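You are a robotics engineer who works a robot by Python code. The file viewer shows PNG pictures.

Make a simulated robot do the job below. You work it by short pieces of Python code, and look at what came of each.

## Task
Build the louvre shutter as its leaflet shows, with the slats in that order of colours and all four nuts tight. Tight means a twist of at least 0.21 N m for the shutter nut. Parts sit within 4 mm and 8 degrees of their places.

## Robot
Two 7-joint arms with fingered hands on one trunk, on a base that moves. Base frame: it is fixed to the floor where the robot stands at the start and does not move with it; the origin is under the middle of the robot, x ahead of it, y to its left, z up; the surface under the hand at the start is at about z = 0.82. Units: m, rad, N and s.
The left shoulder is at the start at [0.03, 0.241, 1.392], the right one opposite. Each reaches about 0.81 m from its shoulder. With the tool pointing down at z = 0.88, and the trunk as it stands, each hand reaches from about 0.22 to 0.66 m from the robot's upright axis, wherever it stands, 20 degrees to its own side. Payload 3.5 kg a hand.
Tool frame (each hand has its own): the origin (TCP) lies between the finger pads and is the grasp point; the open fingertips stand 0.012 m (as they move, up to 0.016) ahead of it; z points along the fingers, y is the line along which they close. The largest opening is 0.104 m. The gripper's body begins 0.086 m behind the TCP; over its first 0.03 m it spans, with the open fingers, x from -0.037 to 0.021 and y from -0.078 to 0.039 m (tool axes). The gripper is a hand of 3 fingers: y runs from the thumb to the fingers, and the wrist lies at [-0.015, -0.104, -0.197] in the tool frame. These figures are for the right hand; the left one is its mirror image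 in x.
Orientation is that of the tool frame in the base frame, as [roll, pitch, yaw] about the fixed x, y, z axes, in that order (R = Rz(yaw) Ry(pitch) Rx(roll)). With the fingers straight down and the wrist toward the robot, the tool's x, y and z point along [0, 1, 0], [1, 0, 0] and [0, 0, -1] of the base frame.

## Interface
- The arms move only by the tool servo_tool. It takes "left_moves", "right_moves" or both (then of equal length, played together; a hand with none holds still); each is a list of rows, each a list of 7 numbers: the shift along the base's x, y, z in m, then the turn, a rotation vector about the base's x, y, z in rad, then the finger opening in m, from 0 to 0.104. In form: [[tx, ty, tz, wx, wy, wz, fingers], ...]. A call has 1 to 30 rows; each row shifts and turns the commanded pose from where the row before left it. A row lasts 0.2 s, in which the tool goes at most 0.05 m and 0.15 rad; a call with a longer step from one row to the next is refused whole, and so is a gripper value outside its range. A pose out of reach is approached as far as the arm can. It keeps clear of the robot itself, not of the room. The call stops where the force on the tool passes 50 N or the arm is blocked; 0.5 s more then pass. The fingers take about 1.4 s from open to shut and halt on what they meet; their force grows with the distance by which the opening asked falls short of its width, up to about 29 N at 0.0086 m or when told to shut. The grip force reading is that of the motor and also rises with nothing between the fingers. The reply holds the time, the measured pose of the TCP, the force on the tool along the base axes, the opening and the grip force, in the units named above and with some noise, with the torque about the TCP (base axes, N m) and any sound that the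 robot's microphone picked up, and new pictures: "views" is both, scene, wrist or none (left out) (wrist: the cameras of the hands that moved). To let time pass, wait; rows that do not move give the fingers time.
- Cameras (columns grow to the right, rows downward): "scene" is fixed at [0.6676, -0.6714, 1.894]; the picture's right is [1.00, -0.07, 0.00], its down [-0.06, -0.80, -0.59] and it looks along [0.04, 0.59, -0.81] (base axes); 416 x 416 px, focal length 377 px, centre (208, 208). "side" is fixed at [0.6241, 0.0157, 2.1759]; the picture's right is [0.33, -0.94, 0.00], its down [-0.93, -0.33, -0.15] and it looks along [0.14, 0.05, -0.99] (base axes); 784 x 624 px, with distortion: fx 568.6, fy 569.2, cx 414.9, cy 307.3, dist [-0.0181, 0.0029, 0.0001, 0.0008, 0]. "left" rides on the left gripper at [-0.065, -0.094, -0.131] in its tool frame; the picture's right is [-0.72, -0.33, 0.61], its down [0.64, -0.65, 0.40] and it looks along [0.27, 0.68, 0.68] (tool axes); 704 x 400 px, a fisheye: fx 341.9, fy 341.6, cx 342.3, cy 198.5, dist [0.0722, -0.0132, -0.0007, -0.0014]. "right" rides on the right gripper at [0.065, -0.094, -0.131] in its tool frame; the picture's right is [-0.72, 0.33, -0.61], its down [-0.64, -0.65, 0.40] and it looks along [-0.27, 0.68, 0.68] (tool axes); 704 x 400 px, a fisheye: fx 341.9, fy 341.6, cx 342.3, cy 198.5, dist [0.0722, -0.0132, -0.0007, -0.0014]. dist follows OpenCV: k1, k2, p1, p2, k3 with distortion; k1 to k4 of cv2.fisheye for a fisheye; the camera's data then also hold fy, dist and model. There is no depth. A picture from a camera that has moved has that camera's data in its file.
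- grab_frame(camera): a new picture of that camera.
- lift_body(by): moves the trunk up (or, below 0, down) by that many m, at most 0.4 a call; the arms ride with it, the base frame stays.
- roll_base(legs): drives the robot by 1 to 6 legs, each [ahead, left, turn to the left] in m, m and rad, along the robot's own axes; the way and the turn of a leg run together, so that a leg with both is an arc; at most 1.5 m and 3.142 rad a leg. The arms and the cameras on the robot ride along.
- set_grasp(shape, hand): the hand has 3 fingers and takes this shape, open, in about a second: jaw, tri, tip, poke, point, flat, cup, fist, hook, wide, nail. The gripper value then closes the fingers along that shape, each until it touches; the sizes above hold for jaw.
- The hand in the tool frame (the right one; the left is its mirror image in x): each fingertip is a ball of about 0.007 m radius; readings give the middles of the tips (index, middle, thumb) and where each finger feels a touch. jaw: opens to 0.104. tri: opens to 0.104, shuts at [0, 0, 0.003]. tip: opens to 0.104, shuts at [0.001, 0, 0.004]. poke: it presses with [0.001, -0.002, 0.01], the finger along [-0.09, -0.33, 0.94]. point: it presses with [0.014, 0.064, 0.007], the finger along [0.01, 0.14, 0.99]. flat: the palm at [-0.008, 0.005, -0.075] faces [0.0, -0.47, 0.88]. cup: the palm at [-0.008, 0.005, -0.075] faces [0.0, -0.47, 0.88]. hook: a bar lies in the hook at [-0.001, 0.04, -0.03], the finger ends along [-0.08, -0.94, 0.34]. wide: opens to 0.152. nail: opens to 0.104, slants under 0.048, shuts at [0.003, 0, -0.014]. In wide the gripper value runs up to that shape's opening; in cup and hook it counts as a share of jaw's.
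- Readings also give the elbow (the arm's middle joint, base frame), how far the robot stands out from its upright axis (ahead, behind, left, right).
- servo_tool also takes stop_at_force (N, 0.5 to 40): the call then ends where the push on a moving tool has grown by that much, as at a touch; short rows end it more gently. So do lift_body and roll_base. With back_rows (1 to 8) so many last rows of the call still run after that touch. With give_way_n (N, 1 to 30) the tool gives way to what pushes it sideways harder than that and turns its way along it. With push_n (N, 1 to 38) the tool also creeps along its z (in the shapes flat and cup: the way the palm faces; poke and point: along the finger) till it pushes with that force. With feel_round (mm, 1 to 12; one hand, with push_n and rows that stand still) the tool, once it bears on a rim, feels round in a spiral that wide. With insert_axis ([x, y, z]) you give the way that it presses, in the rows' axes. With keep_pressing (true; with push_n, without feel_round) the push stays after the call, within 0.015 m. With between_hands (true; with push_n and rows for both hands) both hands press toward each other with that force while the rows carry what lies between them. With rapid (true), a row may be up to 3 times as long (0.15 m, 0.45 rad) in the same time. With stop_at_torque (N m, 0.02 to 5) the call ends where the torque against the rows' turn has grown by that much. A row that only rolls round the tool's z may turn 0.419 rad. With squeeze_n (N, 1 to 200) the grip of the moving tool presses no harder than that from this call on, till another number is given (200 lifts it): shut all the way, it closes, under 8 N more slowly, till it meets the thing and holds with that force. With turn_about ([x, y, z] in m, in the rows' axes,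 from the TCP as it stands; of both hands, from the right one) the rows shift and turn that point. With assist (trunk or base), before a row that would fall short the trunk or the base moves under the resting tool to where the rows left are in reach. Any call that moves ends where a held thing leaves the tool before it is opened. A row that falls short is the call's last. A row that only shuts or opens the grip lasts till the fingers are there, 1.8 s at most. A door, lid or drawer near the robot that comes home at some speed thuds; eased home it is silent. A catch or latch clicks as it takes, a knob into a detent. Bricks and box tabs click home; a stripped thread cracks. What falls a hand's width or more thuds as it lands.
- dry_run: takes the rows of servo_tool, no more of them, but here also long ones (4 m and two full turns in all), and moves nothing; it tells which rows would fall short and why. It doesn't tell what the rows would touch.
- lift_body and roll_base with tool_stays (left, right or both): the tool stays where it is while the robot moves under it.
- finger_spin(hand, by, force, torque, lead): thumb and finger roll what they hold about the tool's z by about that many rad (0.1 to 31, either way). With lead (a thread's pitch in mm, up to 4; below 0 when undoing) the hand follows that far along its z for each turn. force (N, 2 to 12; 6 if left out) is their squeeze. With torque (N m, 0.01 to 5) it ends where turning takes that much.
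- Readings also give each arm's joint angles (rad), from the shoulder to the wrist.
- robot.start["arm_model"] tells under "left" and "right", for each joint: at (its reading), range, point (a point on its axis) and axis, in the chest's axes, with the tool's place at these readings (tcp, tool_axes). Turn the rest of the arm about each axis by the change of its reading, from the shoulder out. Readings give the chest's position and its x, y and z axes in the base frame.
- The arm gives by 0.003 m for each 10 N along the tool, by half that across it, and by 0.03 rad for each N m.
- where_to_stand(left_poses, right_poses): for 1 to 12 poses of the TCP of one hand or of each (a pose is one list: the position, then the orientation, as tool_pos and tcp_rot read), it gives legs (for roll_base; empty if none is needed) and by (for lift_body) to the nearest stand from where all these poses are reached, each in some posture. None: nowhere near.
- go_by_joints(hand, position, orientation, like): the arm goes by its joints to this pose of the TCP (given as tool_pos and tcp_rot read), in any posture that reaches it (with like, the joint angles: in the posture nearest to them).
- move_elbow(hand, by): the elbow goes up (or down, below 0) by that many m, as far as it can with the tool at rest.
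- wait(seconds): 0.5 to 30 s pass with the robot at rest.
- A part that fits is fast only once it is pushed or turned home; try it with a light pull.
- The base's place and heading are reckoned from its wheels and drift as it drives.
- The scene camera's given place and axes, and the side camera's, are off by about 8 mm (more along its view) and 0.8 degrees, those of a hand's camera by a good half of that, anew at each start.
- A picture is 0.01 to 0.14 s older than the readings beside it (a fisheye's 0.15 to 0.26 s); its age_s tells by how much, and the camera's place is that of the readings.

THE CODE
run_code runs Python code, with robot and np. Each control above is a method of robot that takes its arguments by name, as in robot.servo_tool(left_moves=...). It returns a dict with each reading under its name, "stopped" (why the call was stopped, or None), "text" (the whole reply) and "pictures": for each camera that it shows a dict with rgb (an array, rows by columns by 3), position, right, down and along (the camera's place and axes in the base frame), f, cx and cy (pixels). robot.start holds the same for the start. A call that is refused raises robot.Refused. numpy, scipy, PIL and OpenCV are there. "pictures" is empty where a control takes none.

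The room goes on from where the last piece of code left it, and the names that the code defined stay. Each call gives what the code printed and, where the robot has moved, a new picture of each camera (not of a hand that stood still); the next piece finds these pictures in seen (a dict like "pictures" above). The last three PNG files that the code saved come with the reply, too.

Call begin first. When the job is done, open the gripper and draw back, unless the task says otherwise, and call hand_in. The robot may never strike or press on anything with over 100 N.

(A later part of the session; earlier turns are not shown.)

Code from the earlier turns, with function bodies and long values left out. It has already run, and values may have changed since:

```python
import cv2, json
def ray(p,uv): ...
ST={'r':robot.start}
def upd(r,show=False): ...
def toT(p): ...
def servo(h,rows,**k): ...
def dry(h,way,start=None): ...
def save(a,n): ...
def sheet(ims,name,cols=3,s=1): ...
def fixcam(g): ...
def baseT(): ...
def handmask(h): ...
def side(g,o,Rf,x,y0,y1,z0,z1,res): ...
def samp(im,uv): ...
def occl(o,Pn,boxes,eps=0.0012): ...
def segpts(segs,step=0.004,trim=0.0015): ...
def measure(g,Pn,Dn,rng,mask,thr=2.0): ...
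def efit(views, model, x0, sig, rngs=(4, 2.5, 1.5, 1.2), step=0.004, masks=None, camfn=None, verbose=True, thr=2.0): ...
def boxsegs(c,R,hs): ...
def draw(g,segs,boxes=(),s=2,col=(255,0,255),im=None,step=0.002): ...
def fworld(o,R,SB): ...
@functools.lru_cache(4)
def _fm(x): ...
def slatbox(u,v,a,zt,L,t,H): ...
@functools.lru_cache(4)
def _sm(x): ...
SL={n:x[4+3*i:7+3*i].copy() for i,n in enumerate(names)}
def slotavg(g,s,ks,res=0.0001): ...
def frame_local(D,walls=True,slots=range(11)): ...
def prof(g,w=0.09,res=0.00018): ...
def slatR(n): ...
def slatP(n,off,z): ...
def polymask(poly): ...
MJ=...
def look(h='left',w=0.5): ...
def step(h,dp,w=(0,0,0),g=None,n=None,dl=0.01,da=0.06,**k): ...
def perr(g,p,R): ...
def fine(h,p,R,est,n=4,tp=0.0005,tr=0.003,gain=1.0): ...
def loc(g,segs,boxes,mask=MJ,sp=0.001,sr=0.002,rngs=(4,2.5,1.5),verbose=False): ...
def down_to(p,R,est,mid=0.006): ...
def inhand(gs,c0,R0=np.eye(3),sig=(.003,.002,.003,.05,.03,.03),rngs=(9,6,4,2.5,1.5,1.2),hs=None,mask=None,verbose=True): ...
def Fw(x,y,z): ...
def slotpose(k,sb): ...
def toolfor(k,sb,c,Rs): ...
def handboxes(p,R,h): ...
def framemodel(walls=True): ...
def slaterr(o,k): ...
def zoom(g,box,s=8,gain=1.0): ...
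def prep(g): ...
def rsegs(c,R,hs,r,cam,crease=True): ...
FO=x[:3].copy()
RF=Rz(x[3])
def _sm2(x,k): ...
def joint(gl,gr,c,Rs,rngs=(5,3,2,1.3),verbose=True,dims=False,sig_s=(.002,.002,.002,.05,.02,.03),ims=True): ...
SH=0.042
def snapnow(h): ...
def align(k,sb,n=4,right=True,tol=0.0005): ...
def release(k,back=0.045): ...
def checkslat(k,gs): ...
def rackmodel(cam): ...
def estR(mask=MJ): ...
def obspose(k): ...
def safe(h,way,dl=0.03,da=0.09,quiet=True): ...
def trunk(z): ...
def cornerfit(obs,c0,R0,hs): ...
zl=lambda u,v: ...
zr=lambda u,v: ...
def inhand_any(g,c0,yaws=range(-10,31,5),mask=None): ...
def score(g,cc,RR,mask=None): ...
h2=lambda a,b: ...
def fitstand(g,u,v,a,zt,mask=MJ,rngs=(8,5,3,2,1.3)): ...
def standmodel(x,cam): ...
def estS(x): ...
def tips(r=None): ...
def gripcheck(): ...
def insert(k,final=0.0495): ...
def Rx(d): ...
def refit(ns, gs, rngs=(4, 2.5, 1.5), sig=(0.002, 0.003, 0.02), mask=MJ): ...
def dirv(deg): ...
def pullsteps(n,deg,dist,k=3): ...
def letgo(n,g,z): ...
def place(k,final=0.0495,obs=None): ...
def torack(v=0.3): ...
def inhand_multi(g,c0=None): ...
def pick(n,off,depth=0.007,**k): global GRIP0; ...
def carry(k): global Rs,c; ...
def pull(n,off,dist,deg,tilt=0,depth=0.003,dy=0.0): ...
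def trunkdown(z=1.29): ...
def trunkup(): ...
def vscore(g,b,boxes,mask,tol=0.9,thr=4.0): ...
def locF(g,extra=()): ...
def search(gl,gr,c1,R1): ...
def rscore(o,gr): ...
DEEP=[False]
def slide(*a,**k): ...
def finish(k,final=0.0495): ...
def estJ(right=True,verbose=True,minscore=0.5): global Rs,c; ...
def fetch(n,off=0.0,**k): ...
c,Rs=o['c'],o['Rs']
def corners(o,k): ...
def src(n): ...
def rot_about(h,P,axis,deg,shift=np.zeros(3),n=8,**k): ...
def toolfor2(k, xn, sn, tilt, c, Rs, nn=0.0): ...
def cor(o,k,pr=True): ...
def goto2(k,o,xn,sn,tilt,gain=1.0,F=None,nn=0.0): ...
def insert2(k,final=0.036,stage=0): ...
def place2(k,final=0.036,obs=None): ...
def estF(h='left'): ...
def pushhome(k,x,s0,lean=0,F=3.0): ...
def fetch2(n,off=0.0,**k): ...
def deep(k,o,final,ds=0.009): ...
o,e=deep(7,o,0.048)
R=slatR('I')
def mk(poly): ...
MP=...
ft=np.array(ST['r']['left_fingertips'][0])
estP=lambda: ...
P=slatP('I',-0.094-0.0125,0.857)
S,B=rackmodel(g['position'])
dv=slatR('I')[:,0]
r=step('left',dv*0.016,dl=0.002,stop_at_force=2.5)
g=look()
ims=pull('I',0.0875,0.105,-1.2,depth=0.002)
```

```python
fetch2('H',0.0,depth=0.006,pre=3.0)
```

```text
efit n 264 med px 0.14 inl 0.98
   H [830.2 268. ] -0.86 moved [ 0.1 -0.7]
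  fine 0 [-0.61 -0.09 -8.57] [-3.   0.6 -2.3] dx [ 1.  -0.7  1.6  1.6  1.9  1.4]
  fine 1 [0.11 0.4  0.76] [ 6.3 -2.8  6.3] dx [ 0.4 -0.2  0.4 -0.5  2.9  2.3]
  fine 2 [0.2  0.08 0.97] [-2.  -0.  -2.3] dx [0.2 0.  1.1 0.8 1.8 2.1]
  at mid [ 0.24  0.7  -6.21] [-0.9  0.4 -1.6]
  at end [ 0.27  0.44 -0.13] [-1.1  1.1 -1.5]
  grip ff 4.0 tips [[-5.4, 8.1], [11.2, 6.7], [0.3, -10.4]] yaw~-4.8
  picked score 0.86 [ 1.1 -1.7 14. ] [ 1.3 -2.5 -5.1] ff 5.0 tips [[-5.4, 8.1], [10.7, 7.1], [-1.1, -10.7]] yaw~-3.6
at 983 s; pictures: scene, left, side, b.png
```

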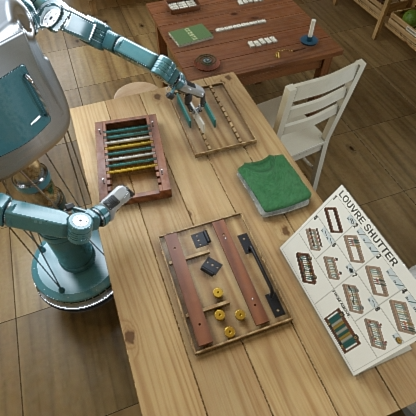

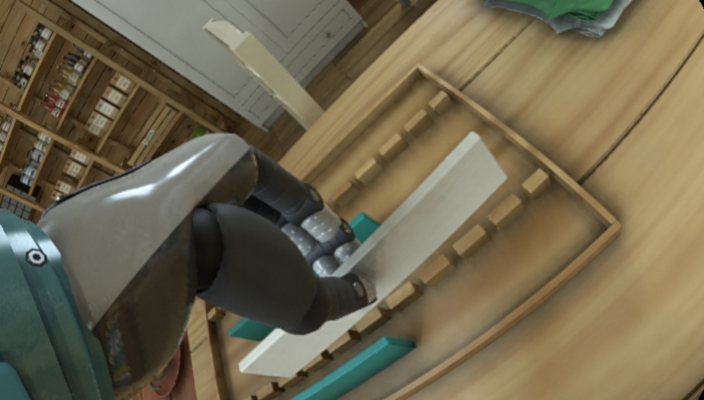

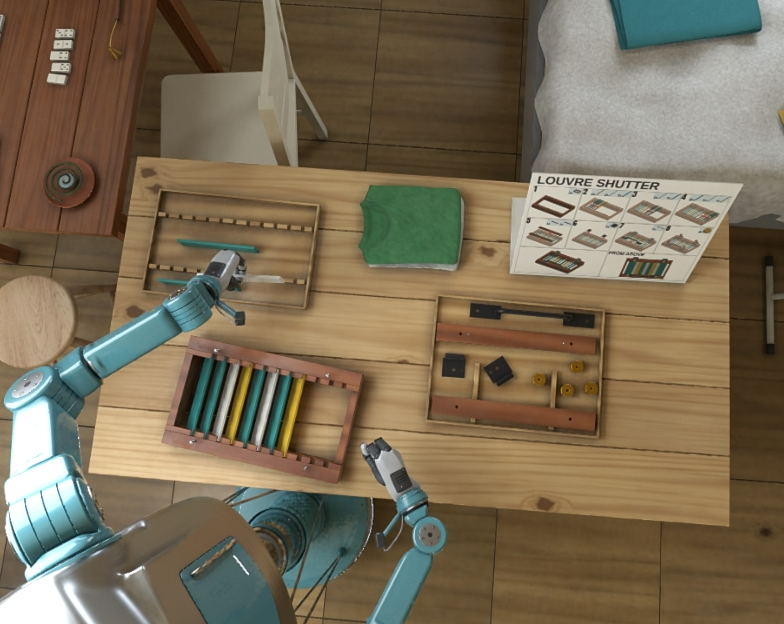

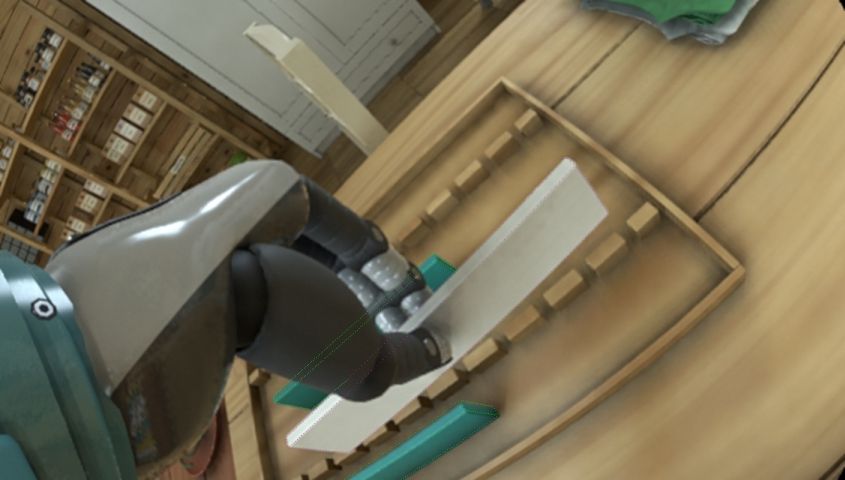

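```python
def insert2(k,final=0.048,stage=0):
    o=estJ(verbose=False);e=cor(o,k)
    if stage<1:
        o,e=goto2(k,o,-0.096,-0.028,4)
        for i in range(6):
            o,e=goto2(k,o,-0.096,-0.0195,4,gain=1 if i==0 else 0.8)
            if abs(e[1,1])<0.0006 and abs(e[0,1])<0.002 and 0.089<e[1,0]<0.0932 and e[1,2]>-0.009: break
        else: raise RuntimeError('not aligned')
        o,e=goto2(k,o,-0.0955,-0.0065,4,F=3.5)
    if stage<2:
        if e[1,2]<0.003 or abs(e[1,1])>0.0013 or o['score']<0.55: sheet(o['ims'],'a.png',1);raise RuntimeError('far not in')
        for i in range(7):
            if abs(e[0,1])<0.0007 and -0.0942<e[0,0]<-0.0925 and e[0,2]>-0.007: break
            o,e=goto2(k,o,-0.0935,-0.0045,4,F=3.5,gain=0.9 if i==0 else 0.75)
        else: sheet(o['ims'],'a.png',1);raise RuntimeError('near not aligned')
        M,Rk=slotpose(k,SH/2);P=M+Rk@e[1];a=np.degrees((e[1,2]-e[0,2])/0.188)
        r=rot_about('left',P,Rk[:,1],a-0.3,Rk@np.array([0,0,0.001]),n=5,stop_at_force=3.5)
        DEEP[0]=True;o=estJ(verbose=False);DEEP[0]=False;e=cor(o,k)
    if e[0,2]<0.004 or abs(e[0,1])>0.0014 or o['score']<0.55 or o['rscore']<0.6: sheet(o['ims'],'a.png',1);raise RuntimeError('near not in')
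    o,e=deep(k,o,final)
    if e[:,2].min()<min(0.03,final-0.005): sheet(o['ims'],'a.png',1);raise RuntimeError('not deep')
    release(k);ims=checkslat(k,[look(),look('right')]);sheet(ims,'a.png',1,0.6)
place2(8,0.048)
```

```text
move right err 0.0044 0.003 right T [ 0.4816 -0.079   0.9363] rpy [ 2.52  -0.316  2.317] F [ 0.6 -0.7  0. ] w 0.0002 ff 0.0 q [0.588, -0.021, -0.648, 0.737, 1.758, -1.056, -1.477]
  carry score 0.91 [ 0.6 -1.2 14.3] [ 0.9 -1.2 -4.3]
   [0.95 0.74]  near [-93.2   2.7 -38.9] far [ 94.8  -0.5 -40.4] roll 0.1 inhand [ 0.4 -1.5 13.8] [ 1.  -1.1 -5. ] F [ 0.2 -0.   0.1]
   [0.93 0.75]  near [-95.9  -0.1 -27.6] far [ 91.7   0.5 -15. ] roll 0.0 inhand [ 0.4 -1.5 14. ] [ 1.  -1.1 -5. ] F [-0.3 -0.2  0.4]
   [0.95 0.76]  near [-96.3  -1.4 -18.4] far [91.3 -1.  -6. ] roll 0.1 inhand [ 0.4 -1.4 14. ] [ 1.2 -1.  -5. ] F [-0.2  0.   0.1]
   [0.94 0.76]  near [-96.7  -0.1 -19.3] far [90.8 -0.9 -5.8] roll 0.1 inhand [ 0.4 -1.4 14. ] [ 1.2 -1.  -5.1] F [ 0.  -0.   0.7]
   [0.91 0.78]  near [-95.7   0.1 -19.8] far [91.8 -0.6 -6.2] roll 0.2 inhand [ 0.4 -1.5 13.8] [ 1.2 -1.1 -5. ] F [0.  0.1 0.2]
   [0.93 0.75]  near [-95.1   2.1  -5.3] far [92.5 -0.2  5.8] roll -0.0 inhand [ 0.4 -1.5 14.1] [ 1.5 -0.6 -6. ] F [0.2 0.1 0.5]
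   [0.92 0.70]  near [-93.6  -0.7  -6.2] far [93.9  0.1  7.8] roll 0.2 inhand [ 0.3 -1.6 13.9] [ 1.4 -0.9 -5.6] F [-0.2  0.4  0.3]
   [0.93 0.77]  near [-94.7  -1.3   7.8] far [93.2 -0.7  9.6] roll -0.5 inhand [ 0.2 -1.3 14.2] [ 1.  -0.8 -5.9] F [ 0.   0.5 -0.1]
   [0.92 0.80]  near [-93.8  -1.3  16.6] far [94.2 -1.2 18.3] roll 2.5 inhand [ 0.2 -1.9 14.3] [ 3.8 -1.4 -5.9] F [-0.2 -0.8  0.1]
STOPPED: stopped in row 5 (left hand): the force on the tool changed by as much as was asked; the commanded pose now lies on the row's line, as far along as the tool got
   [0.92 0.70]  near [-93.9  -1.3  24.3] far [94.1 -1.3 24.7] roll 2.1 inhand [ 0.5 -2.2 13.9] [ 4.2 -1.2 -5.6] F [ 0.1 -1.6  0.8]
   [0.89 0.87]  near [-94.   -0.1  33.6] far [94.  -0.1 30.7] roll 0.2 inhand [ 0.3 -2.3 14. ] [ 3.4 -0.4 -6.2] F [-0.1 -3.1 -1. ]
   [0.84 0.88]  near [-93.   -0.4  43.1] far [94.9  0.4 39.2] roll 0.4 inhand [-0.  -1.5 14.3] [ 3.6  0.3 -5.6] F [-2.5 -0.3 -1.4]
   [0.83 0.83]  near [-94.1  -0.7  46.1] far [93.8  0.9 39.8] roll 0.6 inhand [-0.6 -1.1 14.7] [ 4.2  1.7 -5.3] F [-1.7 -0.4 -0.9]
   [0.83 0.79]  near [-95.8  -0.7  45.2] far [92.2  0.7 45.4] roll 0.3 inhand [-0.5 -1.  14.8] [ 4.4  0.1 -5.1] F [ 0.6 -0.2  0.3]
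   [0.81 0.84]  near [-94.3  -1.4  47.6] far [93.7 -0.5 48.1] roll 0.6 inhand [-0.6 -1.3 14.3] [ 4.7  0.  -5.3] F [ 0.2 -0.3 -0.8]
  slat 8 depth 47.4 tilt -0.68 deg x 0.0
at 1019 s; pictures: scene, right, left, side, a.png
```

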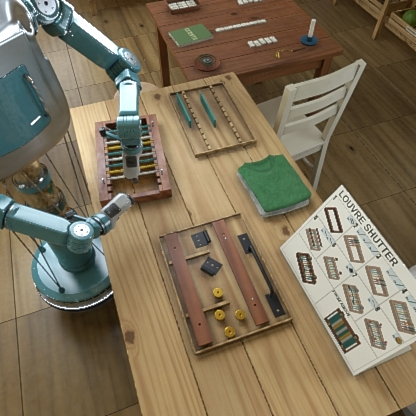

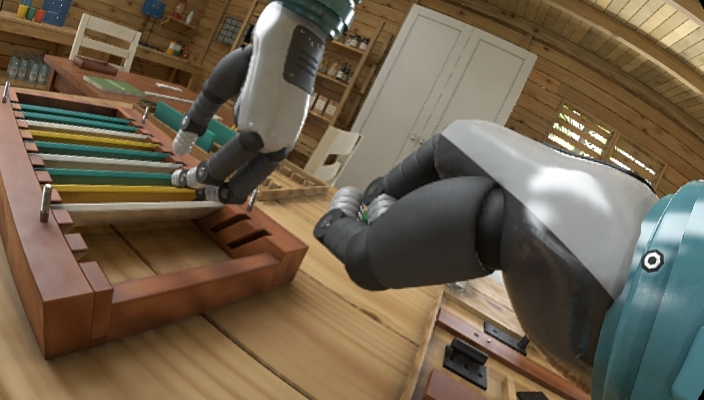

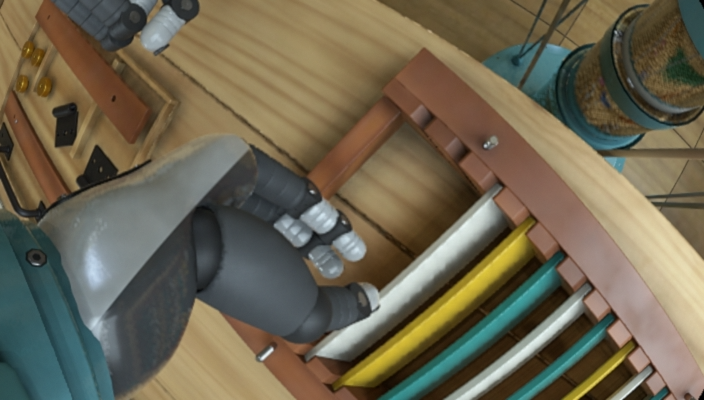

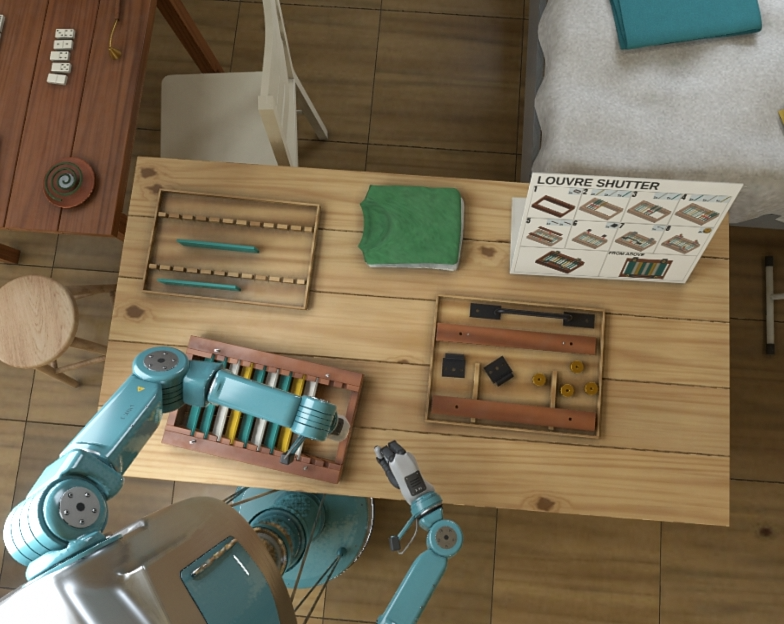

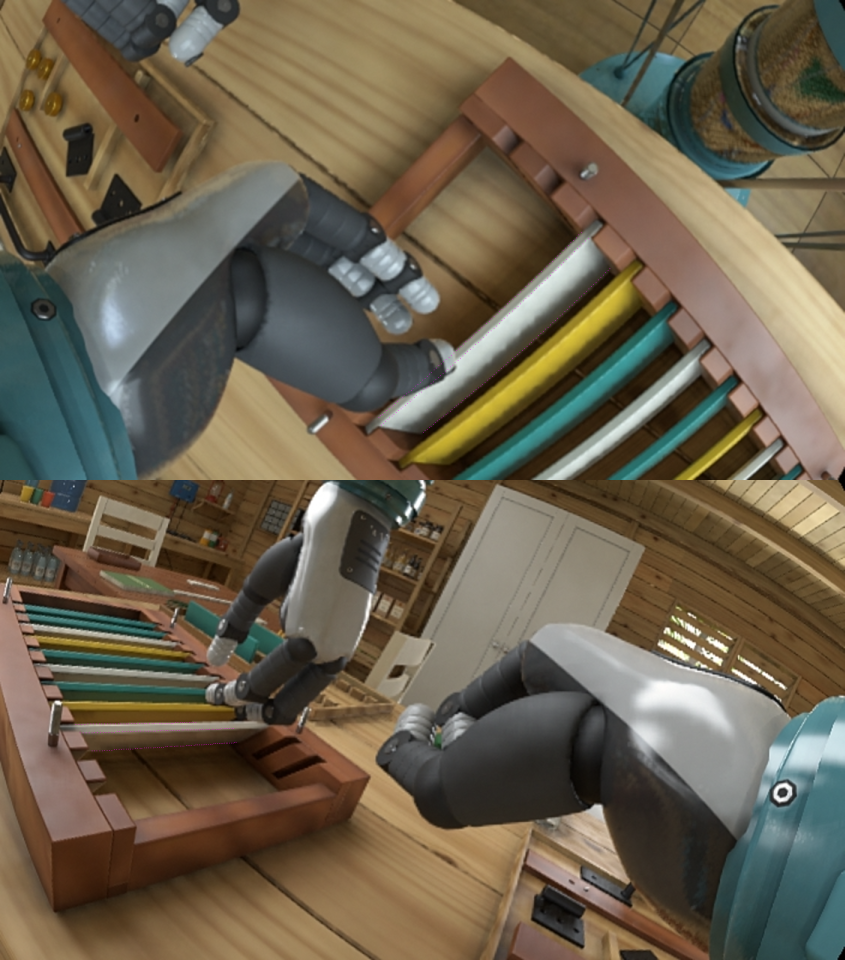

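```python
step('left',[0,0,0.02],dl=0.02)
fetch('E',0.0,depth=0.005)
```

```text
efit n 268 med px 0.15 inl 0.95
   E [918.  357.4] -2.23 moved [ 0.6 -0.2]
  fine 0 [-0.96  2.35 -8.4 ] [ 0.7  1.8 -3.3] dx [ 1.  -0.7  1.8 -0.   0.4 -0.2]
  fine 1 [-0.72 -0.69  0.36] [-0.8  1.4  4.4] dx [1.2 0.3 1.3 0.9 2.  1.2]
  fine 2 [ 0.37 -0.97  0.4 ] [-0.7  1.  -5.3] dx [ 0.4 -0.3  0.7  2.2  2.5  2.4]
  at mid [ 0.48 -0.36 -8.  ] [0.3 1.4 5.2]
  at end [ 0.04 -0.64  0.15] [-0.9  0.9 -3.5]
  grip ff 4.1 tips [[-5.5, 8.1], [10.6, 12.1], [-0.2, -10.7]] yaw~14.0
  picked score 0.87 [-1.  -1.3 15.3] [ 2.4 -3.5  8.1] ff 4.4 tips [[-5.4, 8.0], [11.4, 11.5], [-0.2, -10.7]] yaw~11.8
at 1040 s; pictures: scene, left, side, b.png
```

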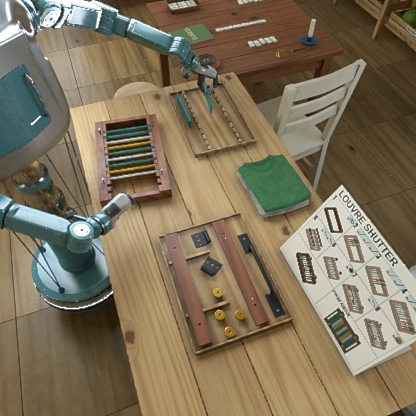

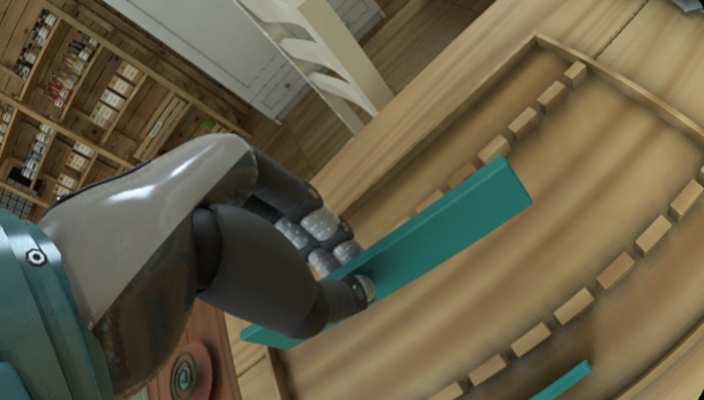

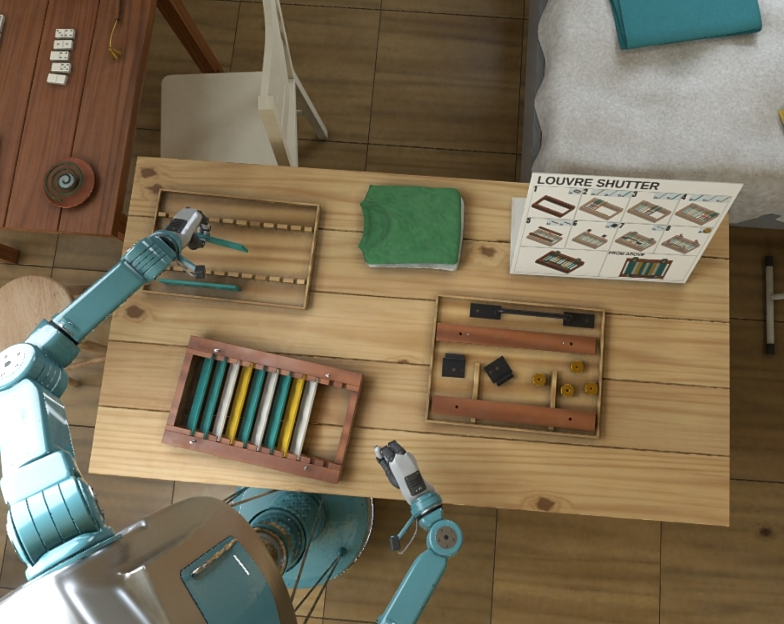

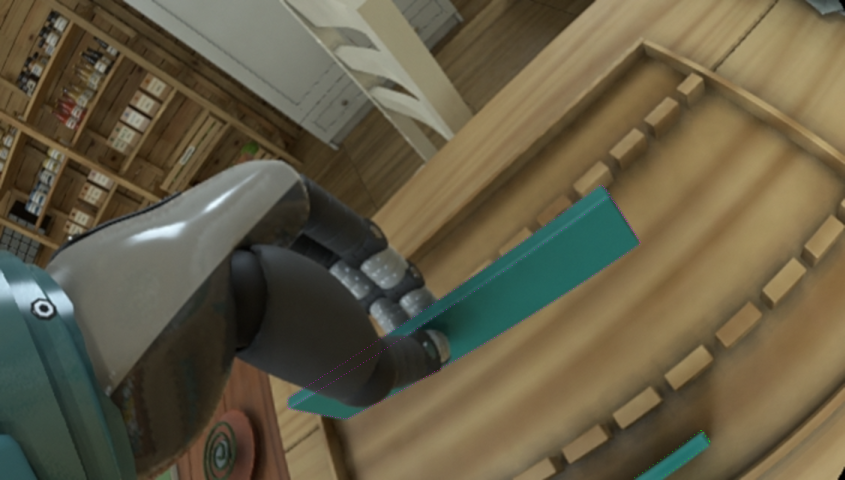

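```python
step('left',[0,0,0.03],dl=0.02)
safe('right',[obspose(9)])
carry(9)
o=estJ(verbose=True);e=cor(o,9);print(tips());sheet(o['ims'],'a.png',1,0.8)
```

```text
Traceback (most recent call last):
  File "code106", line 3, in <module>
    carry(9)
    ~~~~~^^^
  File "code69", line 23, in carry
    safe('left',[(p+[0.03,0,0.05],R)]);gripcheck()
                                       ~~~~~~~~~^^
  File "code59", line 4, in gripcheck
    if abs(t[2,0])>0.0035 or abs(t[1,1]-t[0,1])>0.0045 or 'left_touch' not in ST['r']: raise RuntimeError('grip off: '+tips())
                                                                                       ^^^^^^^^^^^^^^^^^^^^^^^^^^^^^^^^^^^^^^^
RuntimeError: grip off: ff 4.6 tips [[-5.9, 6.7], [11.4, 11.5], [-0.2, -10.7]] yaw~15.5
at 1047 s; pictures: scene, right, left, side
```

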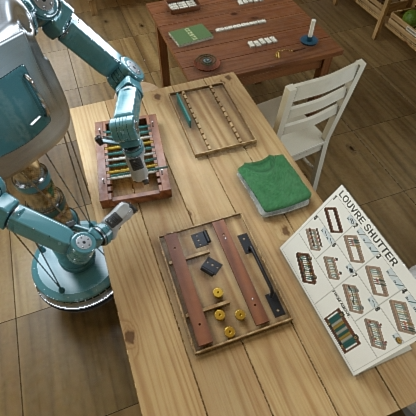

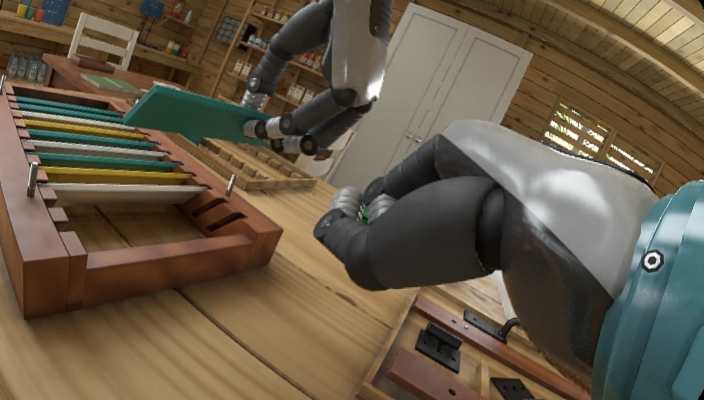

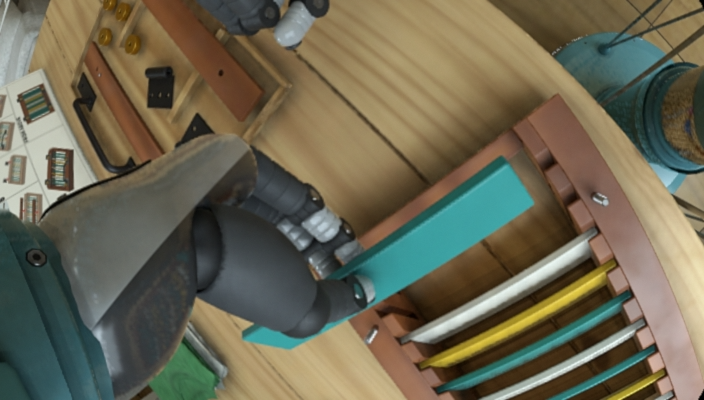

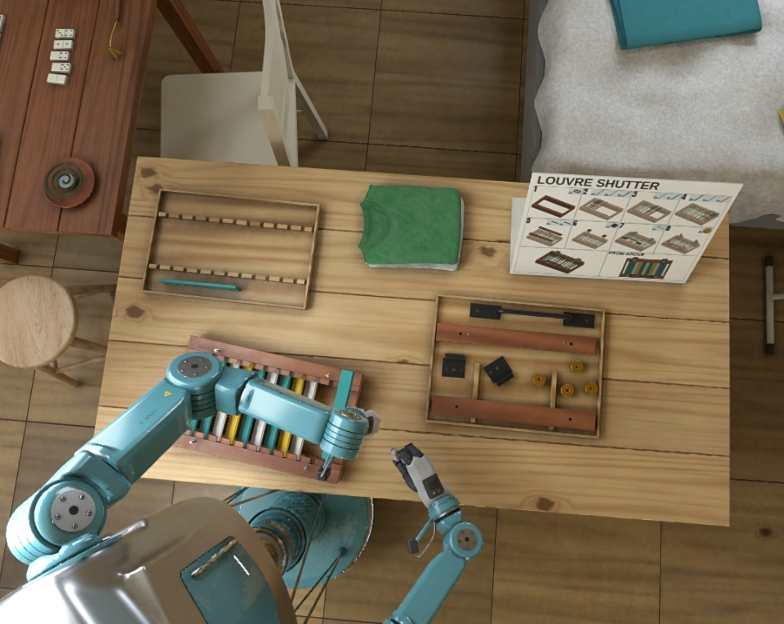

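```python
def gripcheck():
    t=np.array(ST['r']['left_fingertips'])
    if abs(t[2,0])>0.0035 or abs(t[1,1]-t[0,1])>0.0062 or 'left_touch' not in ST['r']: raise RuntimeError('grip off: '+tips())
o=estJ(verbose=True);e=cor(o,9);print(tips())
safe('left',[toolfor(9,-0.04,c,Rs)])
o=estJ(verbose=True);e=cor(o,9);print(tips());sheet(o['ims'],'a.png',1,0.8)
```

```text
efit n 1339 med px 0.21 inl 0.85
  inhand c [-0.94 -1.7  15.69] rot [ 4.25 -3.68  8.36] sd [0.05 0.06 0.12 1.35 1.28 0.68] dL [-0.2 -0.1 -0.1  0.5 -1.3 -0.6] dR [ 0.1 -0.  -0.   0.2  0.3  0.4] 
   [0.94 0.79]  near [-64.3 -28.3 -79.1] far [123.7 -27.9 -78.4] roll 1.6 inhand [-0.9 -1.7 15.7] [ 4.2 -3.7  8.4] F [0.2 0.3 0.6]
ff 4.2 tips [[-5.9, 6.7], [11.4, 11.5], [-0.2, -10.7]] yaw~15.5
efit n 987 med px 0.19 inl 0.88
  inhand c [-0.98 -1.52 16.04] rot [ 4.24 -3.5   8.12] sd [0.05 0.07 0.14 1.4  1.46 0.72] dL [-0.2  0.3  0.2 -4.3 -1.8 -0.9] dR [ 0.1  0.3 -0.3  0.5 -0.   0.2] 
   [0.94 0.85]  near [-94.2   2.4 -38.1] far [ 93.8   1.4 -39.1] roll -0.1 inhand [-1.  -1.5 16. ] [ 4.2 -3.5  8.1] F [0.3 0.3 0.3]
ff 4.5 tips [[-5.9, 6.7], [11.4, 11.5], [-0.3, -9.8]] yaw~15.5
at 1048 s; pictures: scene, left, side, a.png
```

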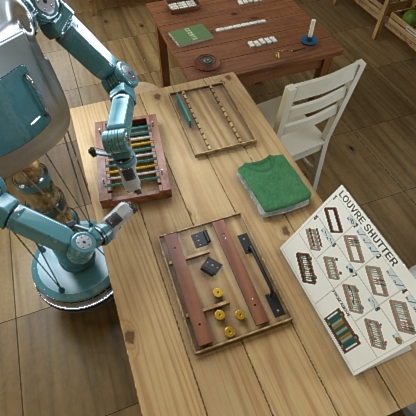

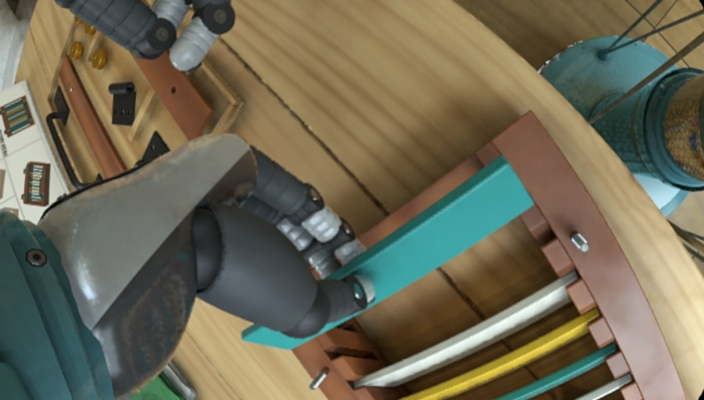

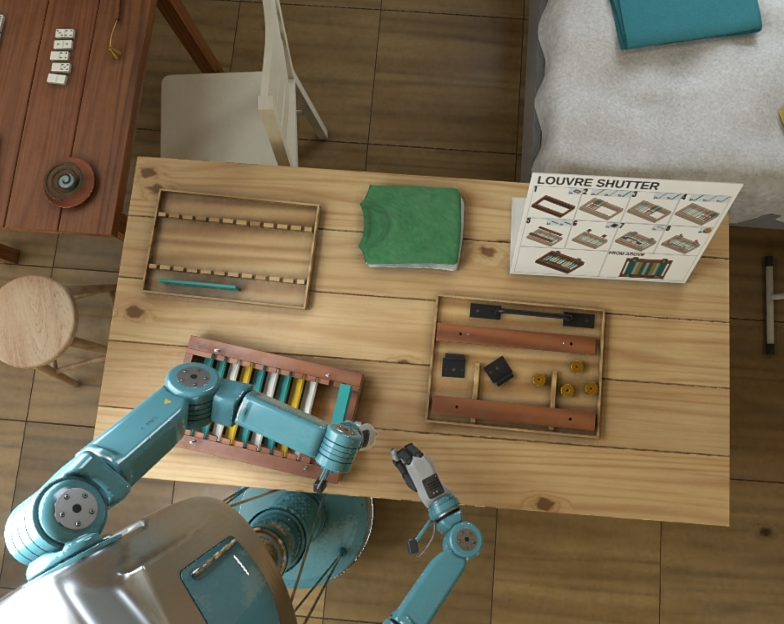

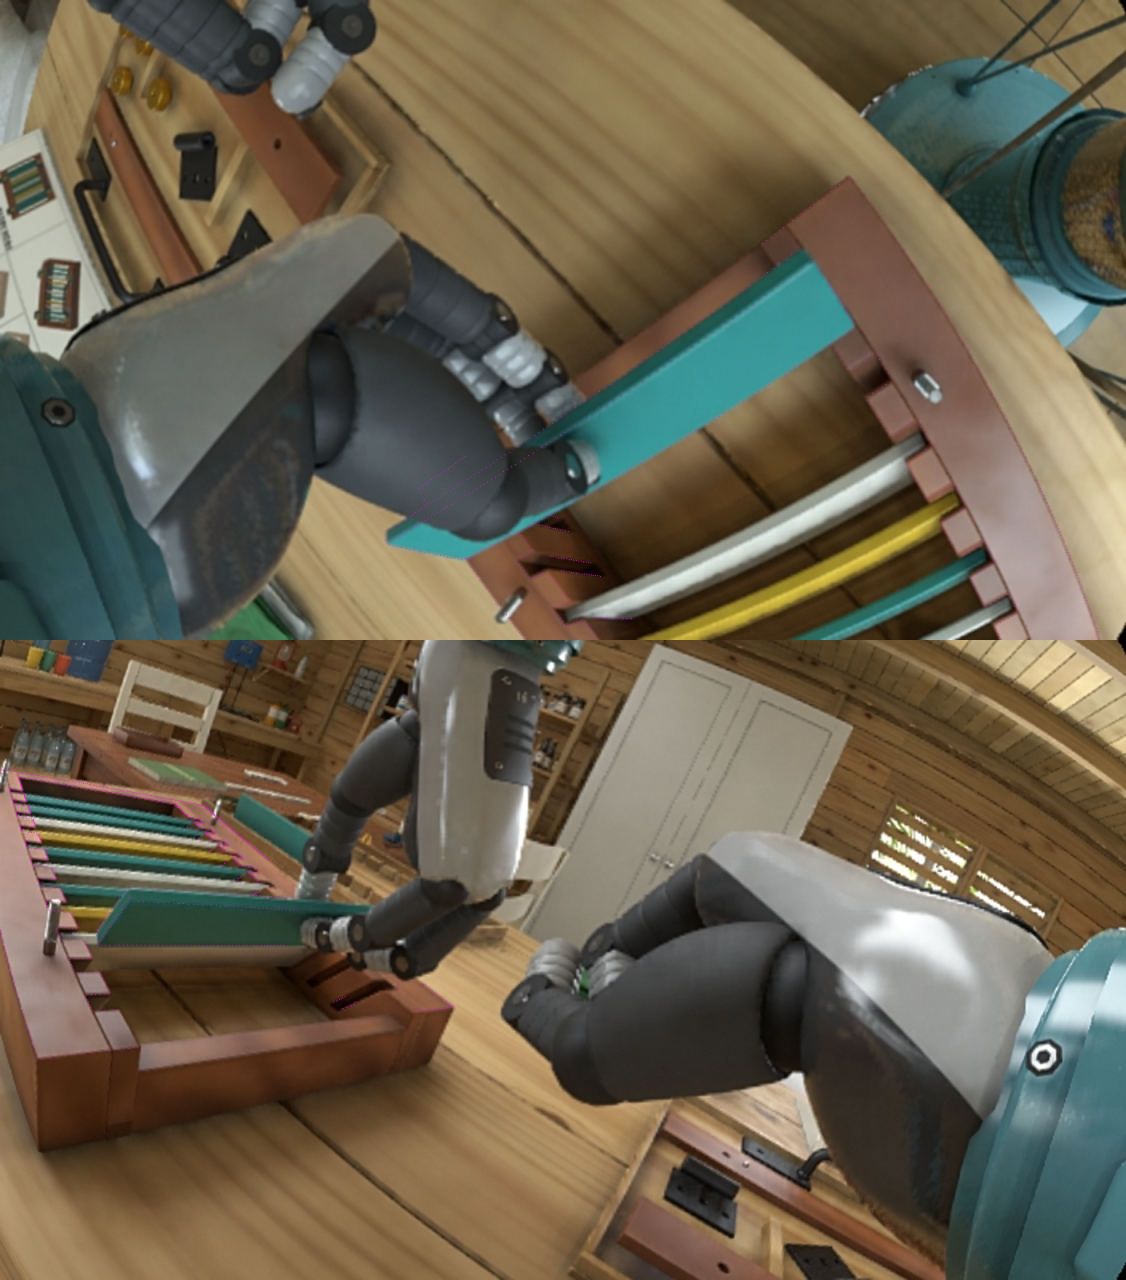

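```python
gr=fixcam(snapnow('right'));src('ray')
def onplane(g,uv,p0,n):
    d=ray(g,np.array([uv],float))[0] if np.ndim(ray(g,np.array([uv],float)))>1 else ray(g,np.array([uv],float))
    t=((p0-g['position'])@n)/(d@n);return g['position']+t*d
save(cv2.resize(gr['rgb'][140:240,160:340],None,fx=7,fy=7,interpolation=cv2.INTER_CUBIC),'a.png')
p,R=o['p'],o['R']
for nm,uv,x in (('mid knuckle',(253,203),0.011),('mid low',(256,212),0.011),('mid prox',(272,207),0.011),('mid base',(312,165),0.011),('idx knuckle',(224,185),-0.008)):
    P=onplane(gr,uv,p+R[:,0]*x,R[:,0]);print(nm,(R.T@(P-p)*1000).round(1),(RF.T@(P-FO)*1000).round(1))
```

```text
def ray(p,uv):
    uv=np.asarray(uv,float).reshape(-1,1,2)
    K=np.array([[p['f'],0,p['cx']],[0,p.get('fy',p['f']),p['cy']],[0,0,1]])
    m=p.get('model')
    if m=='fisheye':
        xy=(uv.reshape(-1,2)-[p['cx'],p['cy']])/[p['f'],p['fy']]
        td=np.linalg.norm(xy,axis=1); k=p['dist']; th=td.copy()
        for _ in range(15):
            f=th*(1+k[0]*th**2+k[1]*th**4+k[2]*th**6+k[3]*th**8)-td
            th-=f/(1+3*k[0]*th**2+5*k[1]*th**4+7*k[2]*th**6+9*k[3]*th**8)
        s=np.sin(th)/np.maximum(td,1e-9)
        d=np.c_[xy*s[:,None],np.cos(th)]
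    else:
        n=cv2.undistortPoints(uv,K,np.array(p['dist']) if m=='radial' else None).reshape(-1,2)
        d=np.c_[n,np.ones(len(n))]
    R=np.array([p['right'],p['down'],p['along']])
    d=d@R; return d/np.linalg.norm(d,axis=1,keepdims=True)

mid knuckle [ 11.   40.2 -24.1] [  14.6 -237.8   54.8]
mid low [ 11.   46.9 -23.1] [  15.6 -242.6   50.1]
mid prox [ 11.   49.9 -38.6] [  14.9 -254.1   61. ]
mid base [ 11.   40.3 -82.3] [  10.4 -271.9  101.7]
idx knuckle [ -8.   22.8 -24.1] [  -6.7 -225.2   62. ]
at 1048 s; pictures: a.png
```

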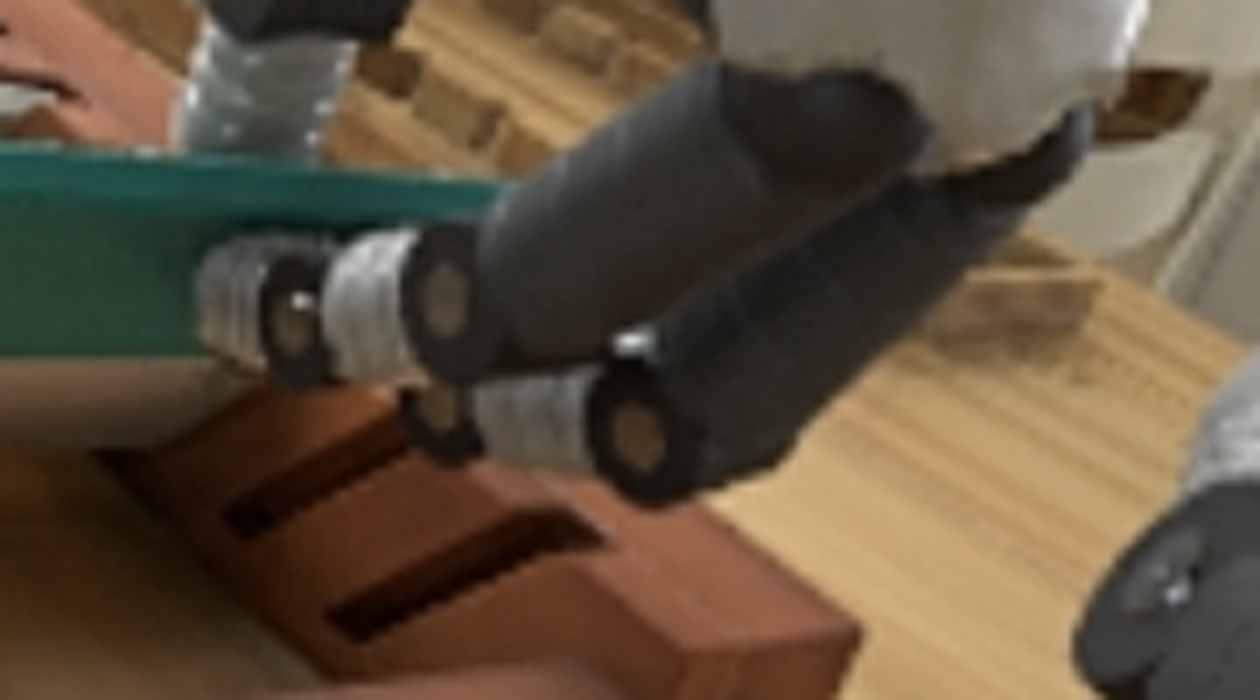

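```python
insert2(9,0.038)
```

```text
[0.92 0.80]  near [-94.2   2.4 -38.2] far [ 93.8   1.4 -39.1] roll -0.2 inhand [-1.  -1.5 16. ] [ 4.2 -3.6  8.2] F [-0.4  0.  -0.1]
   [0.98 0.94]  near [-94.3  -0.5 -28.9] far [ 93.2  -0.4 -15.5] roll 0.3 inhand [-1.  -1.5 16.1] [ 4.4 -3.4  8.1] F [0.2 0.3 0.1]
   [0.95 0.95]  near [-96.1  -1.3 -18.8] far [91.5 -1.5 -6.2] roll -0.0 inhand [-0.9 -1.7 15.8] [ 4.4 -3.3  8.1] F [-0.2  0.3  0.2]
   [0.95 0.80]  near [-97.2  -0.9 -21. ] far [90.1  2.1 -5. ] roll -2.3 inhand [-1.7 -1.3 15.8] [ 2.2 -4.6  9. ] F [-0.1  0.3 -0.3]
   [0.74 0.90]  near [-97.2   2.8 -21.8] far [90.   0.7 -4.9] roll -3.1 inhand [-2.  -1.4 16.1] [-0.3 -5.5  8. ] F [ 0.   0.1 -0.1]
   [0.73 0.96]  near [-95.8   0.3 -20.7] far [91.6  0.7 -5.9] roll -0.5 inhand [-2.  -1.3 16.3] [-0.3 -5.6  8. ] F [-0.4  0.2  0.3]
   [0.74 0.96]  near [-96.2  -0.3 -19.4] far [91.3 -1.4 -5.7] roll -0.2 inhand [-2.  -1.4 16.2] [-0.4 -5.6  8. ] F [-0.5  0.  -0.1]
   [0.74 0.91]  near [-96.    0.3 -19.6] far [91.5  0.5 -6.8] roll -0.2 inhand [-2.  -1.3 16.4] [-0.4 -5.6  8. ] F [-0.2  0.1  0.1]
   [0.95 0.88]  near [-94.3  -1.7  -4.8] far [93.4 -0.9  4.8] roll 1.5 inhand [-1.7 -1.  15.6] [ 0.9 -4.8  8.3] F [-0.  -0.3  0. ]
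   [0.96 0.81]  near [-94.4   0.2  -5.9] far [93.  -0.1  8.9] roll 0.4 inhand [-2.  -1.2 15.2] [ 1.1 -5.3  8. ] F [0.1 0.4 0.2]
   [0.92 0.99]  near [-93.6   0.8  -5.6] far [93.7 -0.3  9.8] roll -0.3 inhand [-2.1 -1.1 15.5] [ 0.9 -5.4  7.7] F [0.2 0.1 0.2]
   [0.94 0.90]  near [-93.7   1.3  -5.6] far [93.7 -0.6  9.5] roll -0.3 inhand [-2.2 -1.2 15.5] [ 0.6 -6.1  7. ] F [0.1 0.1 0.1]
   [0.94 0.92]  near [-93.7   1.5  -5.5] far [93.7 -0.7  9.6] roll -0.3 inhand [-2.5 -1.2 15.6] [ 0.8 -6.7  6.8] F [-0.6  0.2  0.3]
   [0.95 0.84]  near [-93.6  -0.2  -5.4] far [93.8 -0.9  9.5] roll 0.6 inhand [-2.5 -1.5 15.5] [ 1.2 -7.2  6.8] F [-0.5  0.2 -0.1]
   [0.95 0.88]  near [-94.5  -1.    9.7] far [93.5 -0.7 10. ] roll 1.6 inhand [-1.9 -1.6 15.7] [ 2.1 -6.6  7. ] F [-0.   0.3  0.1]
   [0.91 0.80]  near [-93.4   0.1  22.2] far [94.5 -0.2 18.7] roll 1.0 inhand [-1.9 -1.7 16.8] [ 2.5 -5.4  6.8] F [-0.3 -0.2  0. ]
   [0.87 0.90]  near [-92.8  -0.2  33.3] far [95.  -0.  24.3] roll -0.3 inhand [-2.  -1.6 16.3] [ 1.5 -3.2  6.9] F [-1.7  0.1 -0.5]
   [0.88 0.90]  near [-94.8  -0.8  32.8] far [93.2 -0.5 30.1] roll 0.1 inhand [-2.4 -1.8 15.8] [ 2.  -4.4  7. ] F [0.1 0.4 0.3]
   [0.87 0.82]  near [-94.4  -0.   38.6] far [93.6 -0.1 35.5] roll 0.2 inhand [-2.6 -2.2 15.8] [ 1.8 -3.6  7. ] F [ 0. -0.  0.]
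  slat 9 depth 47.3 tilt -1.01 deg x 0.0
at 1079 s; pictures: scene, left, side, a.png
```

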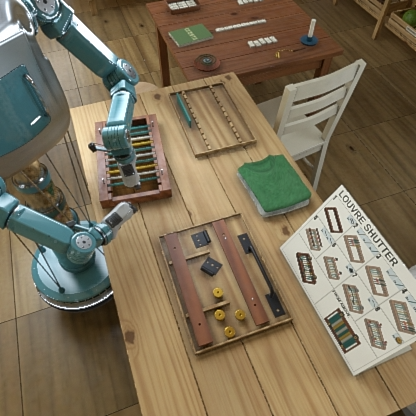

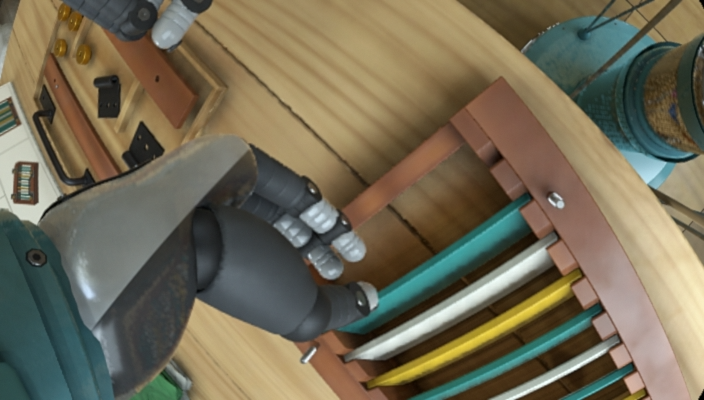

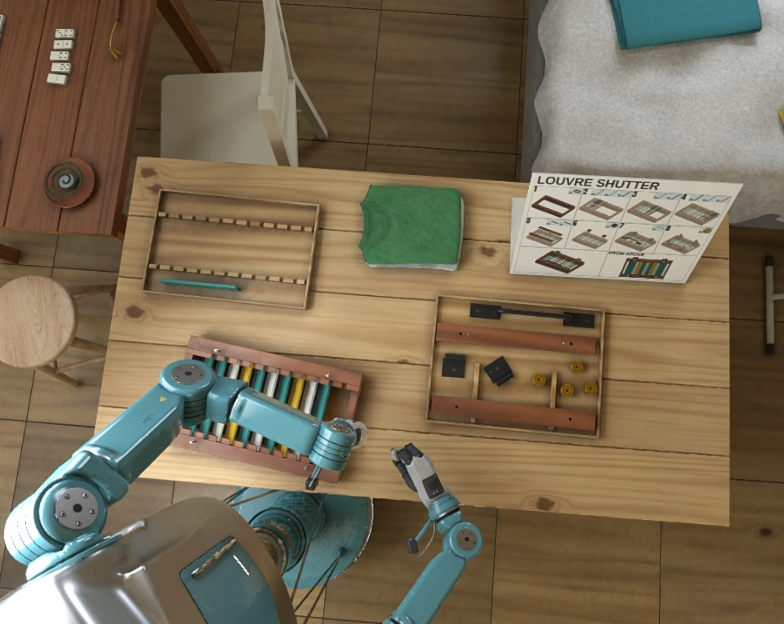

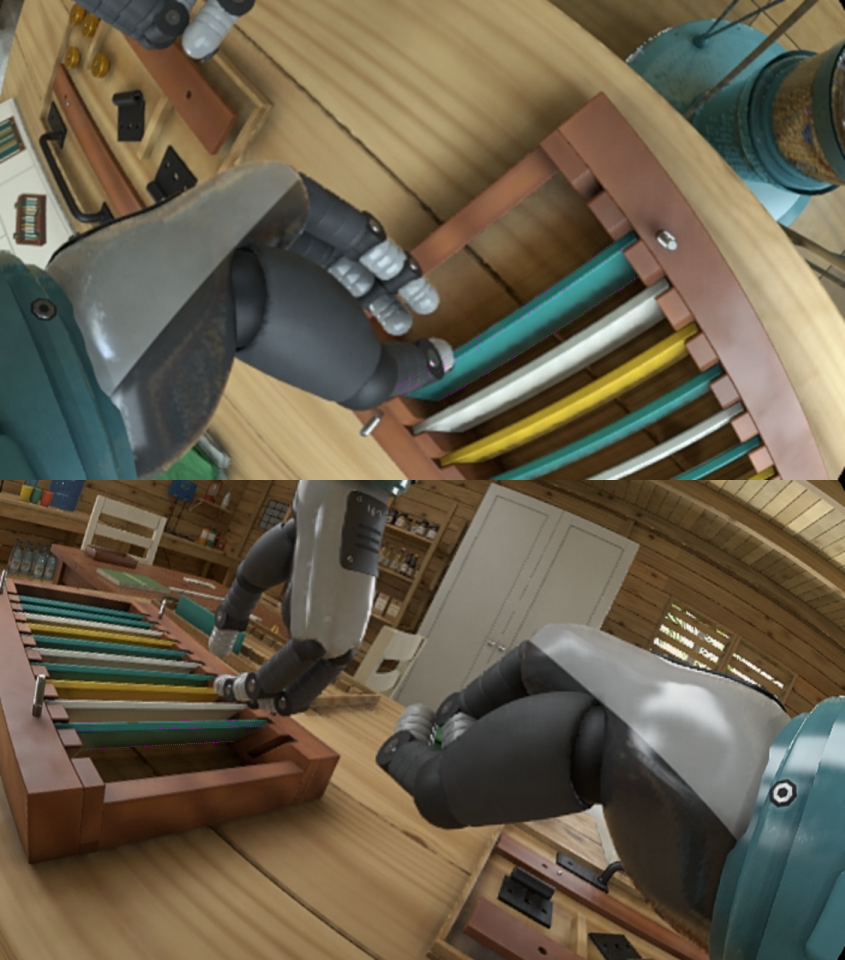

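```python
step('left',[0,0,0.02],dl=0.02)
fetch('I',0.0,depth=0.005)
step('left',[0,0,0.03],dl=0.02)
print(dry('right',[obspose(10)]))
```

```text
efit n 158 med px 0.14 inl 0.99
   I [820.8 391.3] -1.74 moved [-0.   0.3]
  fine 0 [ 0.37 -1.27 -8.15] [-0.4 -1.2  2.8] dx [ 0.3  0.2  0.8  0.3  2.1 -0.6]
  fine 1 [0.5  0.52 0.24] [-1.1  0.2  2.9] dx [ 0.7 -1.   0.6  0.3  1.  -0.8]
  at mid [ 0.01 -0.15 -6.65] [-0.4  1.3 -5.5]
  at end [-0.87 -0.14  1.06] [ 4.4 -1.7 -0. ]
  grip ff 4.6 tips [[-5.5, 8.3], [11.4, 9.1], [0.0, -8.6]] yaw~2.7
  picked score 0.97 [ 0.6  0.4 14.5] [ 1.2 -0.4 -0.6] ff 4.8 tips [[-6.1, 9.1], [11.4, 9.1], [0.0, -8.6]] yaw~0.0
right hand would fall short: row 3, 4 (row 3: the arm is stretched; short by 0.006 m and 0.0 rad; the last pose is in reach with the trunk moved by -0.1 m; with assist the robot looks for a place from which the rows are in reach)
right fingertips at the last pose, as now bent (base frame): [[0.472, -0.049, 0.979], [0.481, -0.06, 0.973], [0.49, -0.008, 0.967]]
at 1100 s; pictures: scene, left, side, b.png
```

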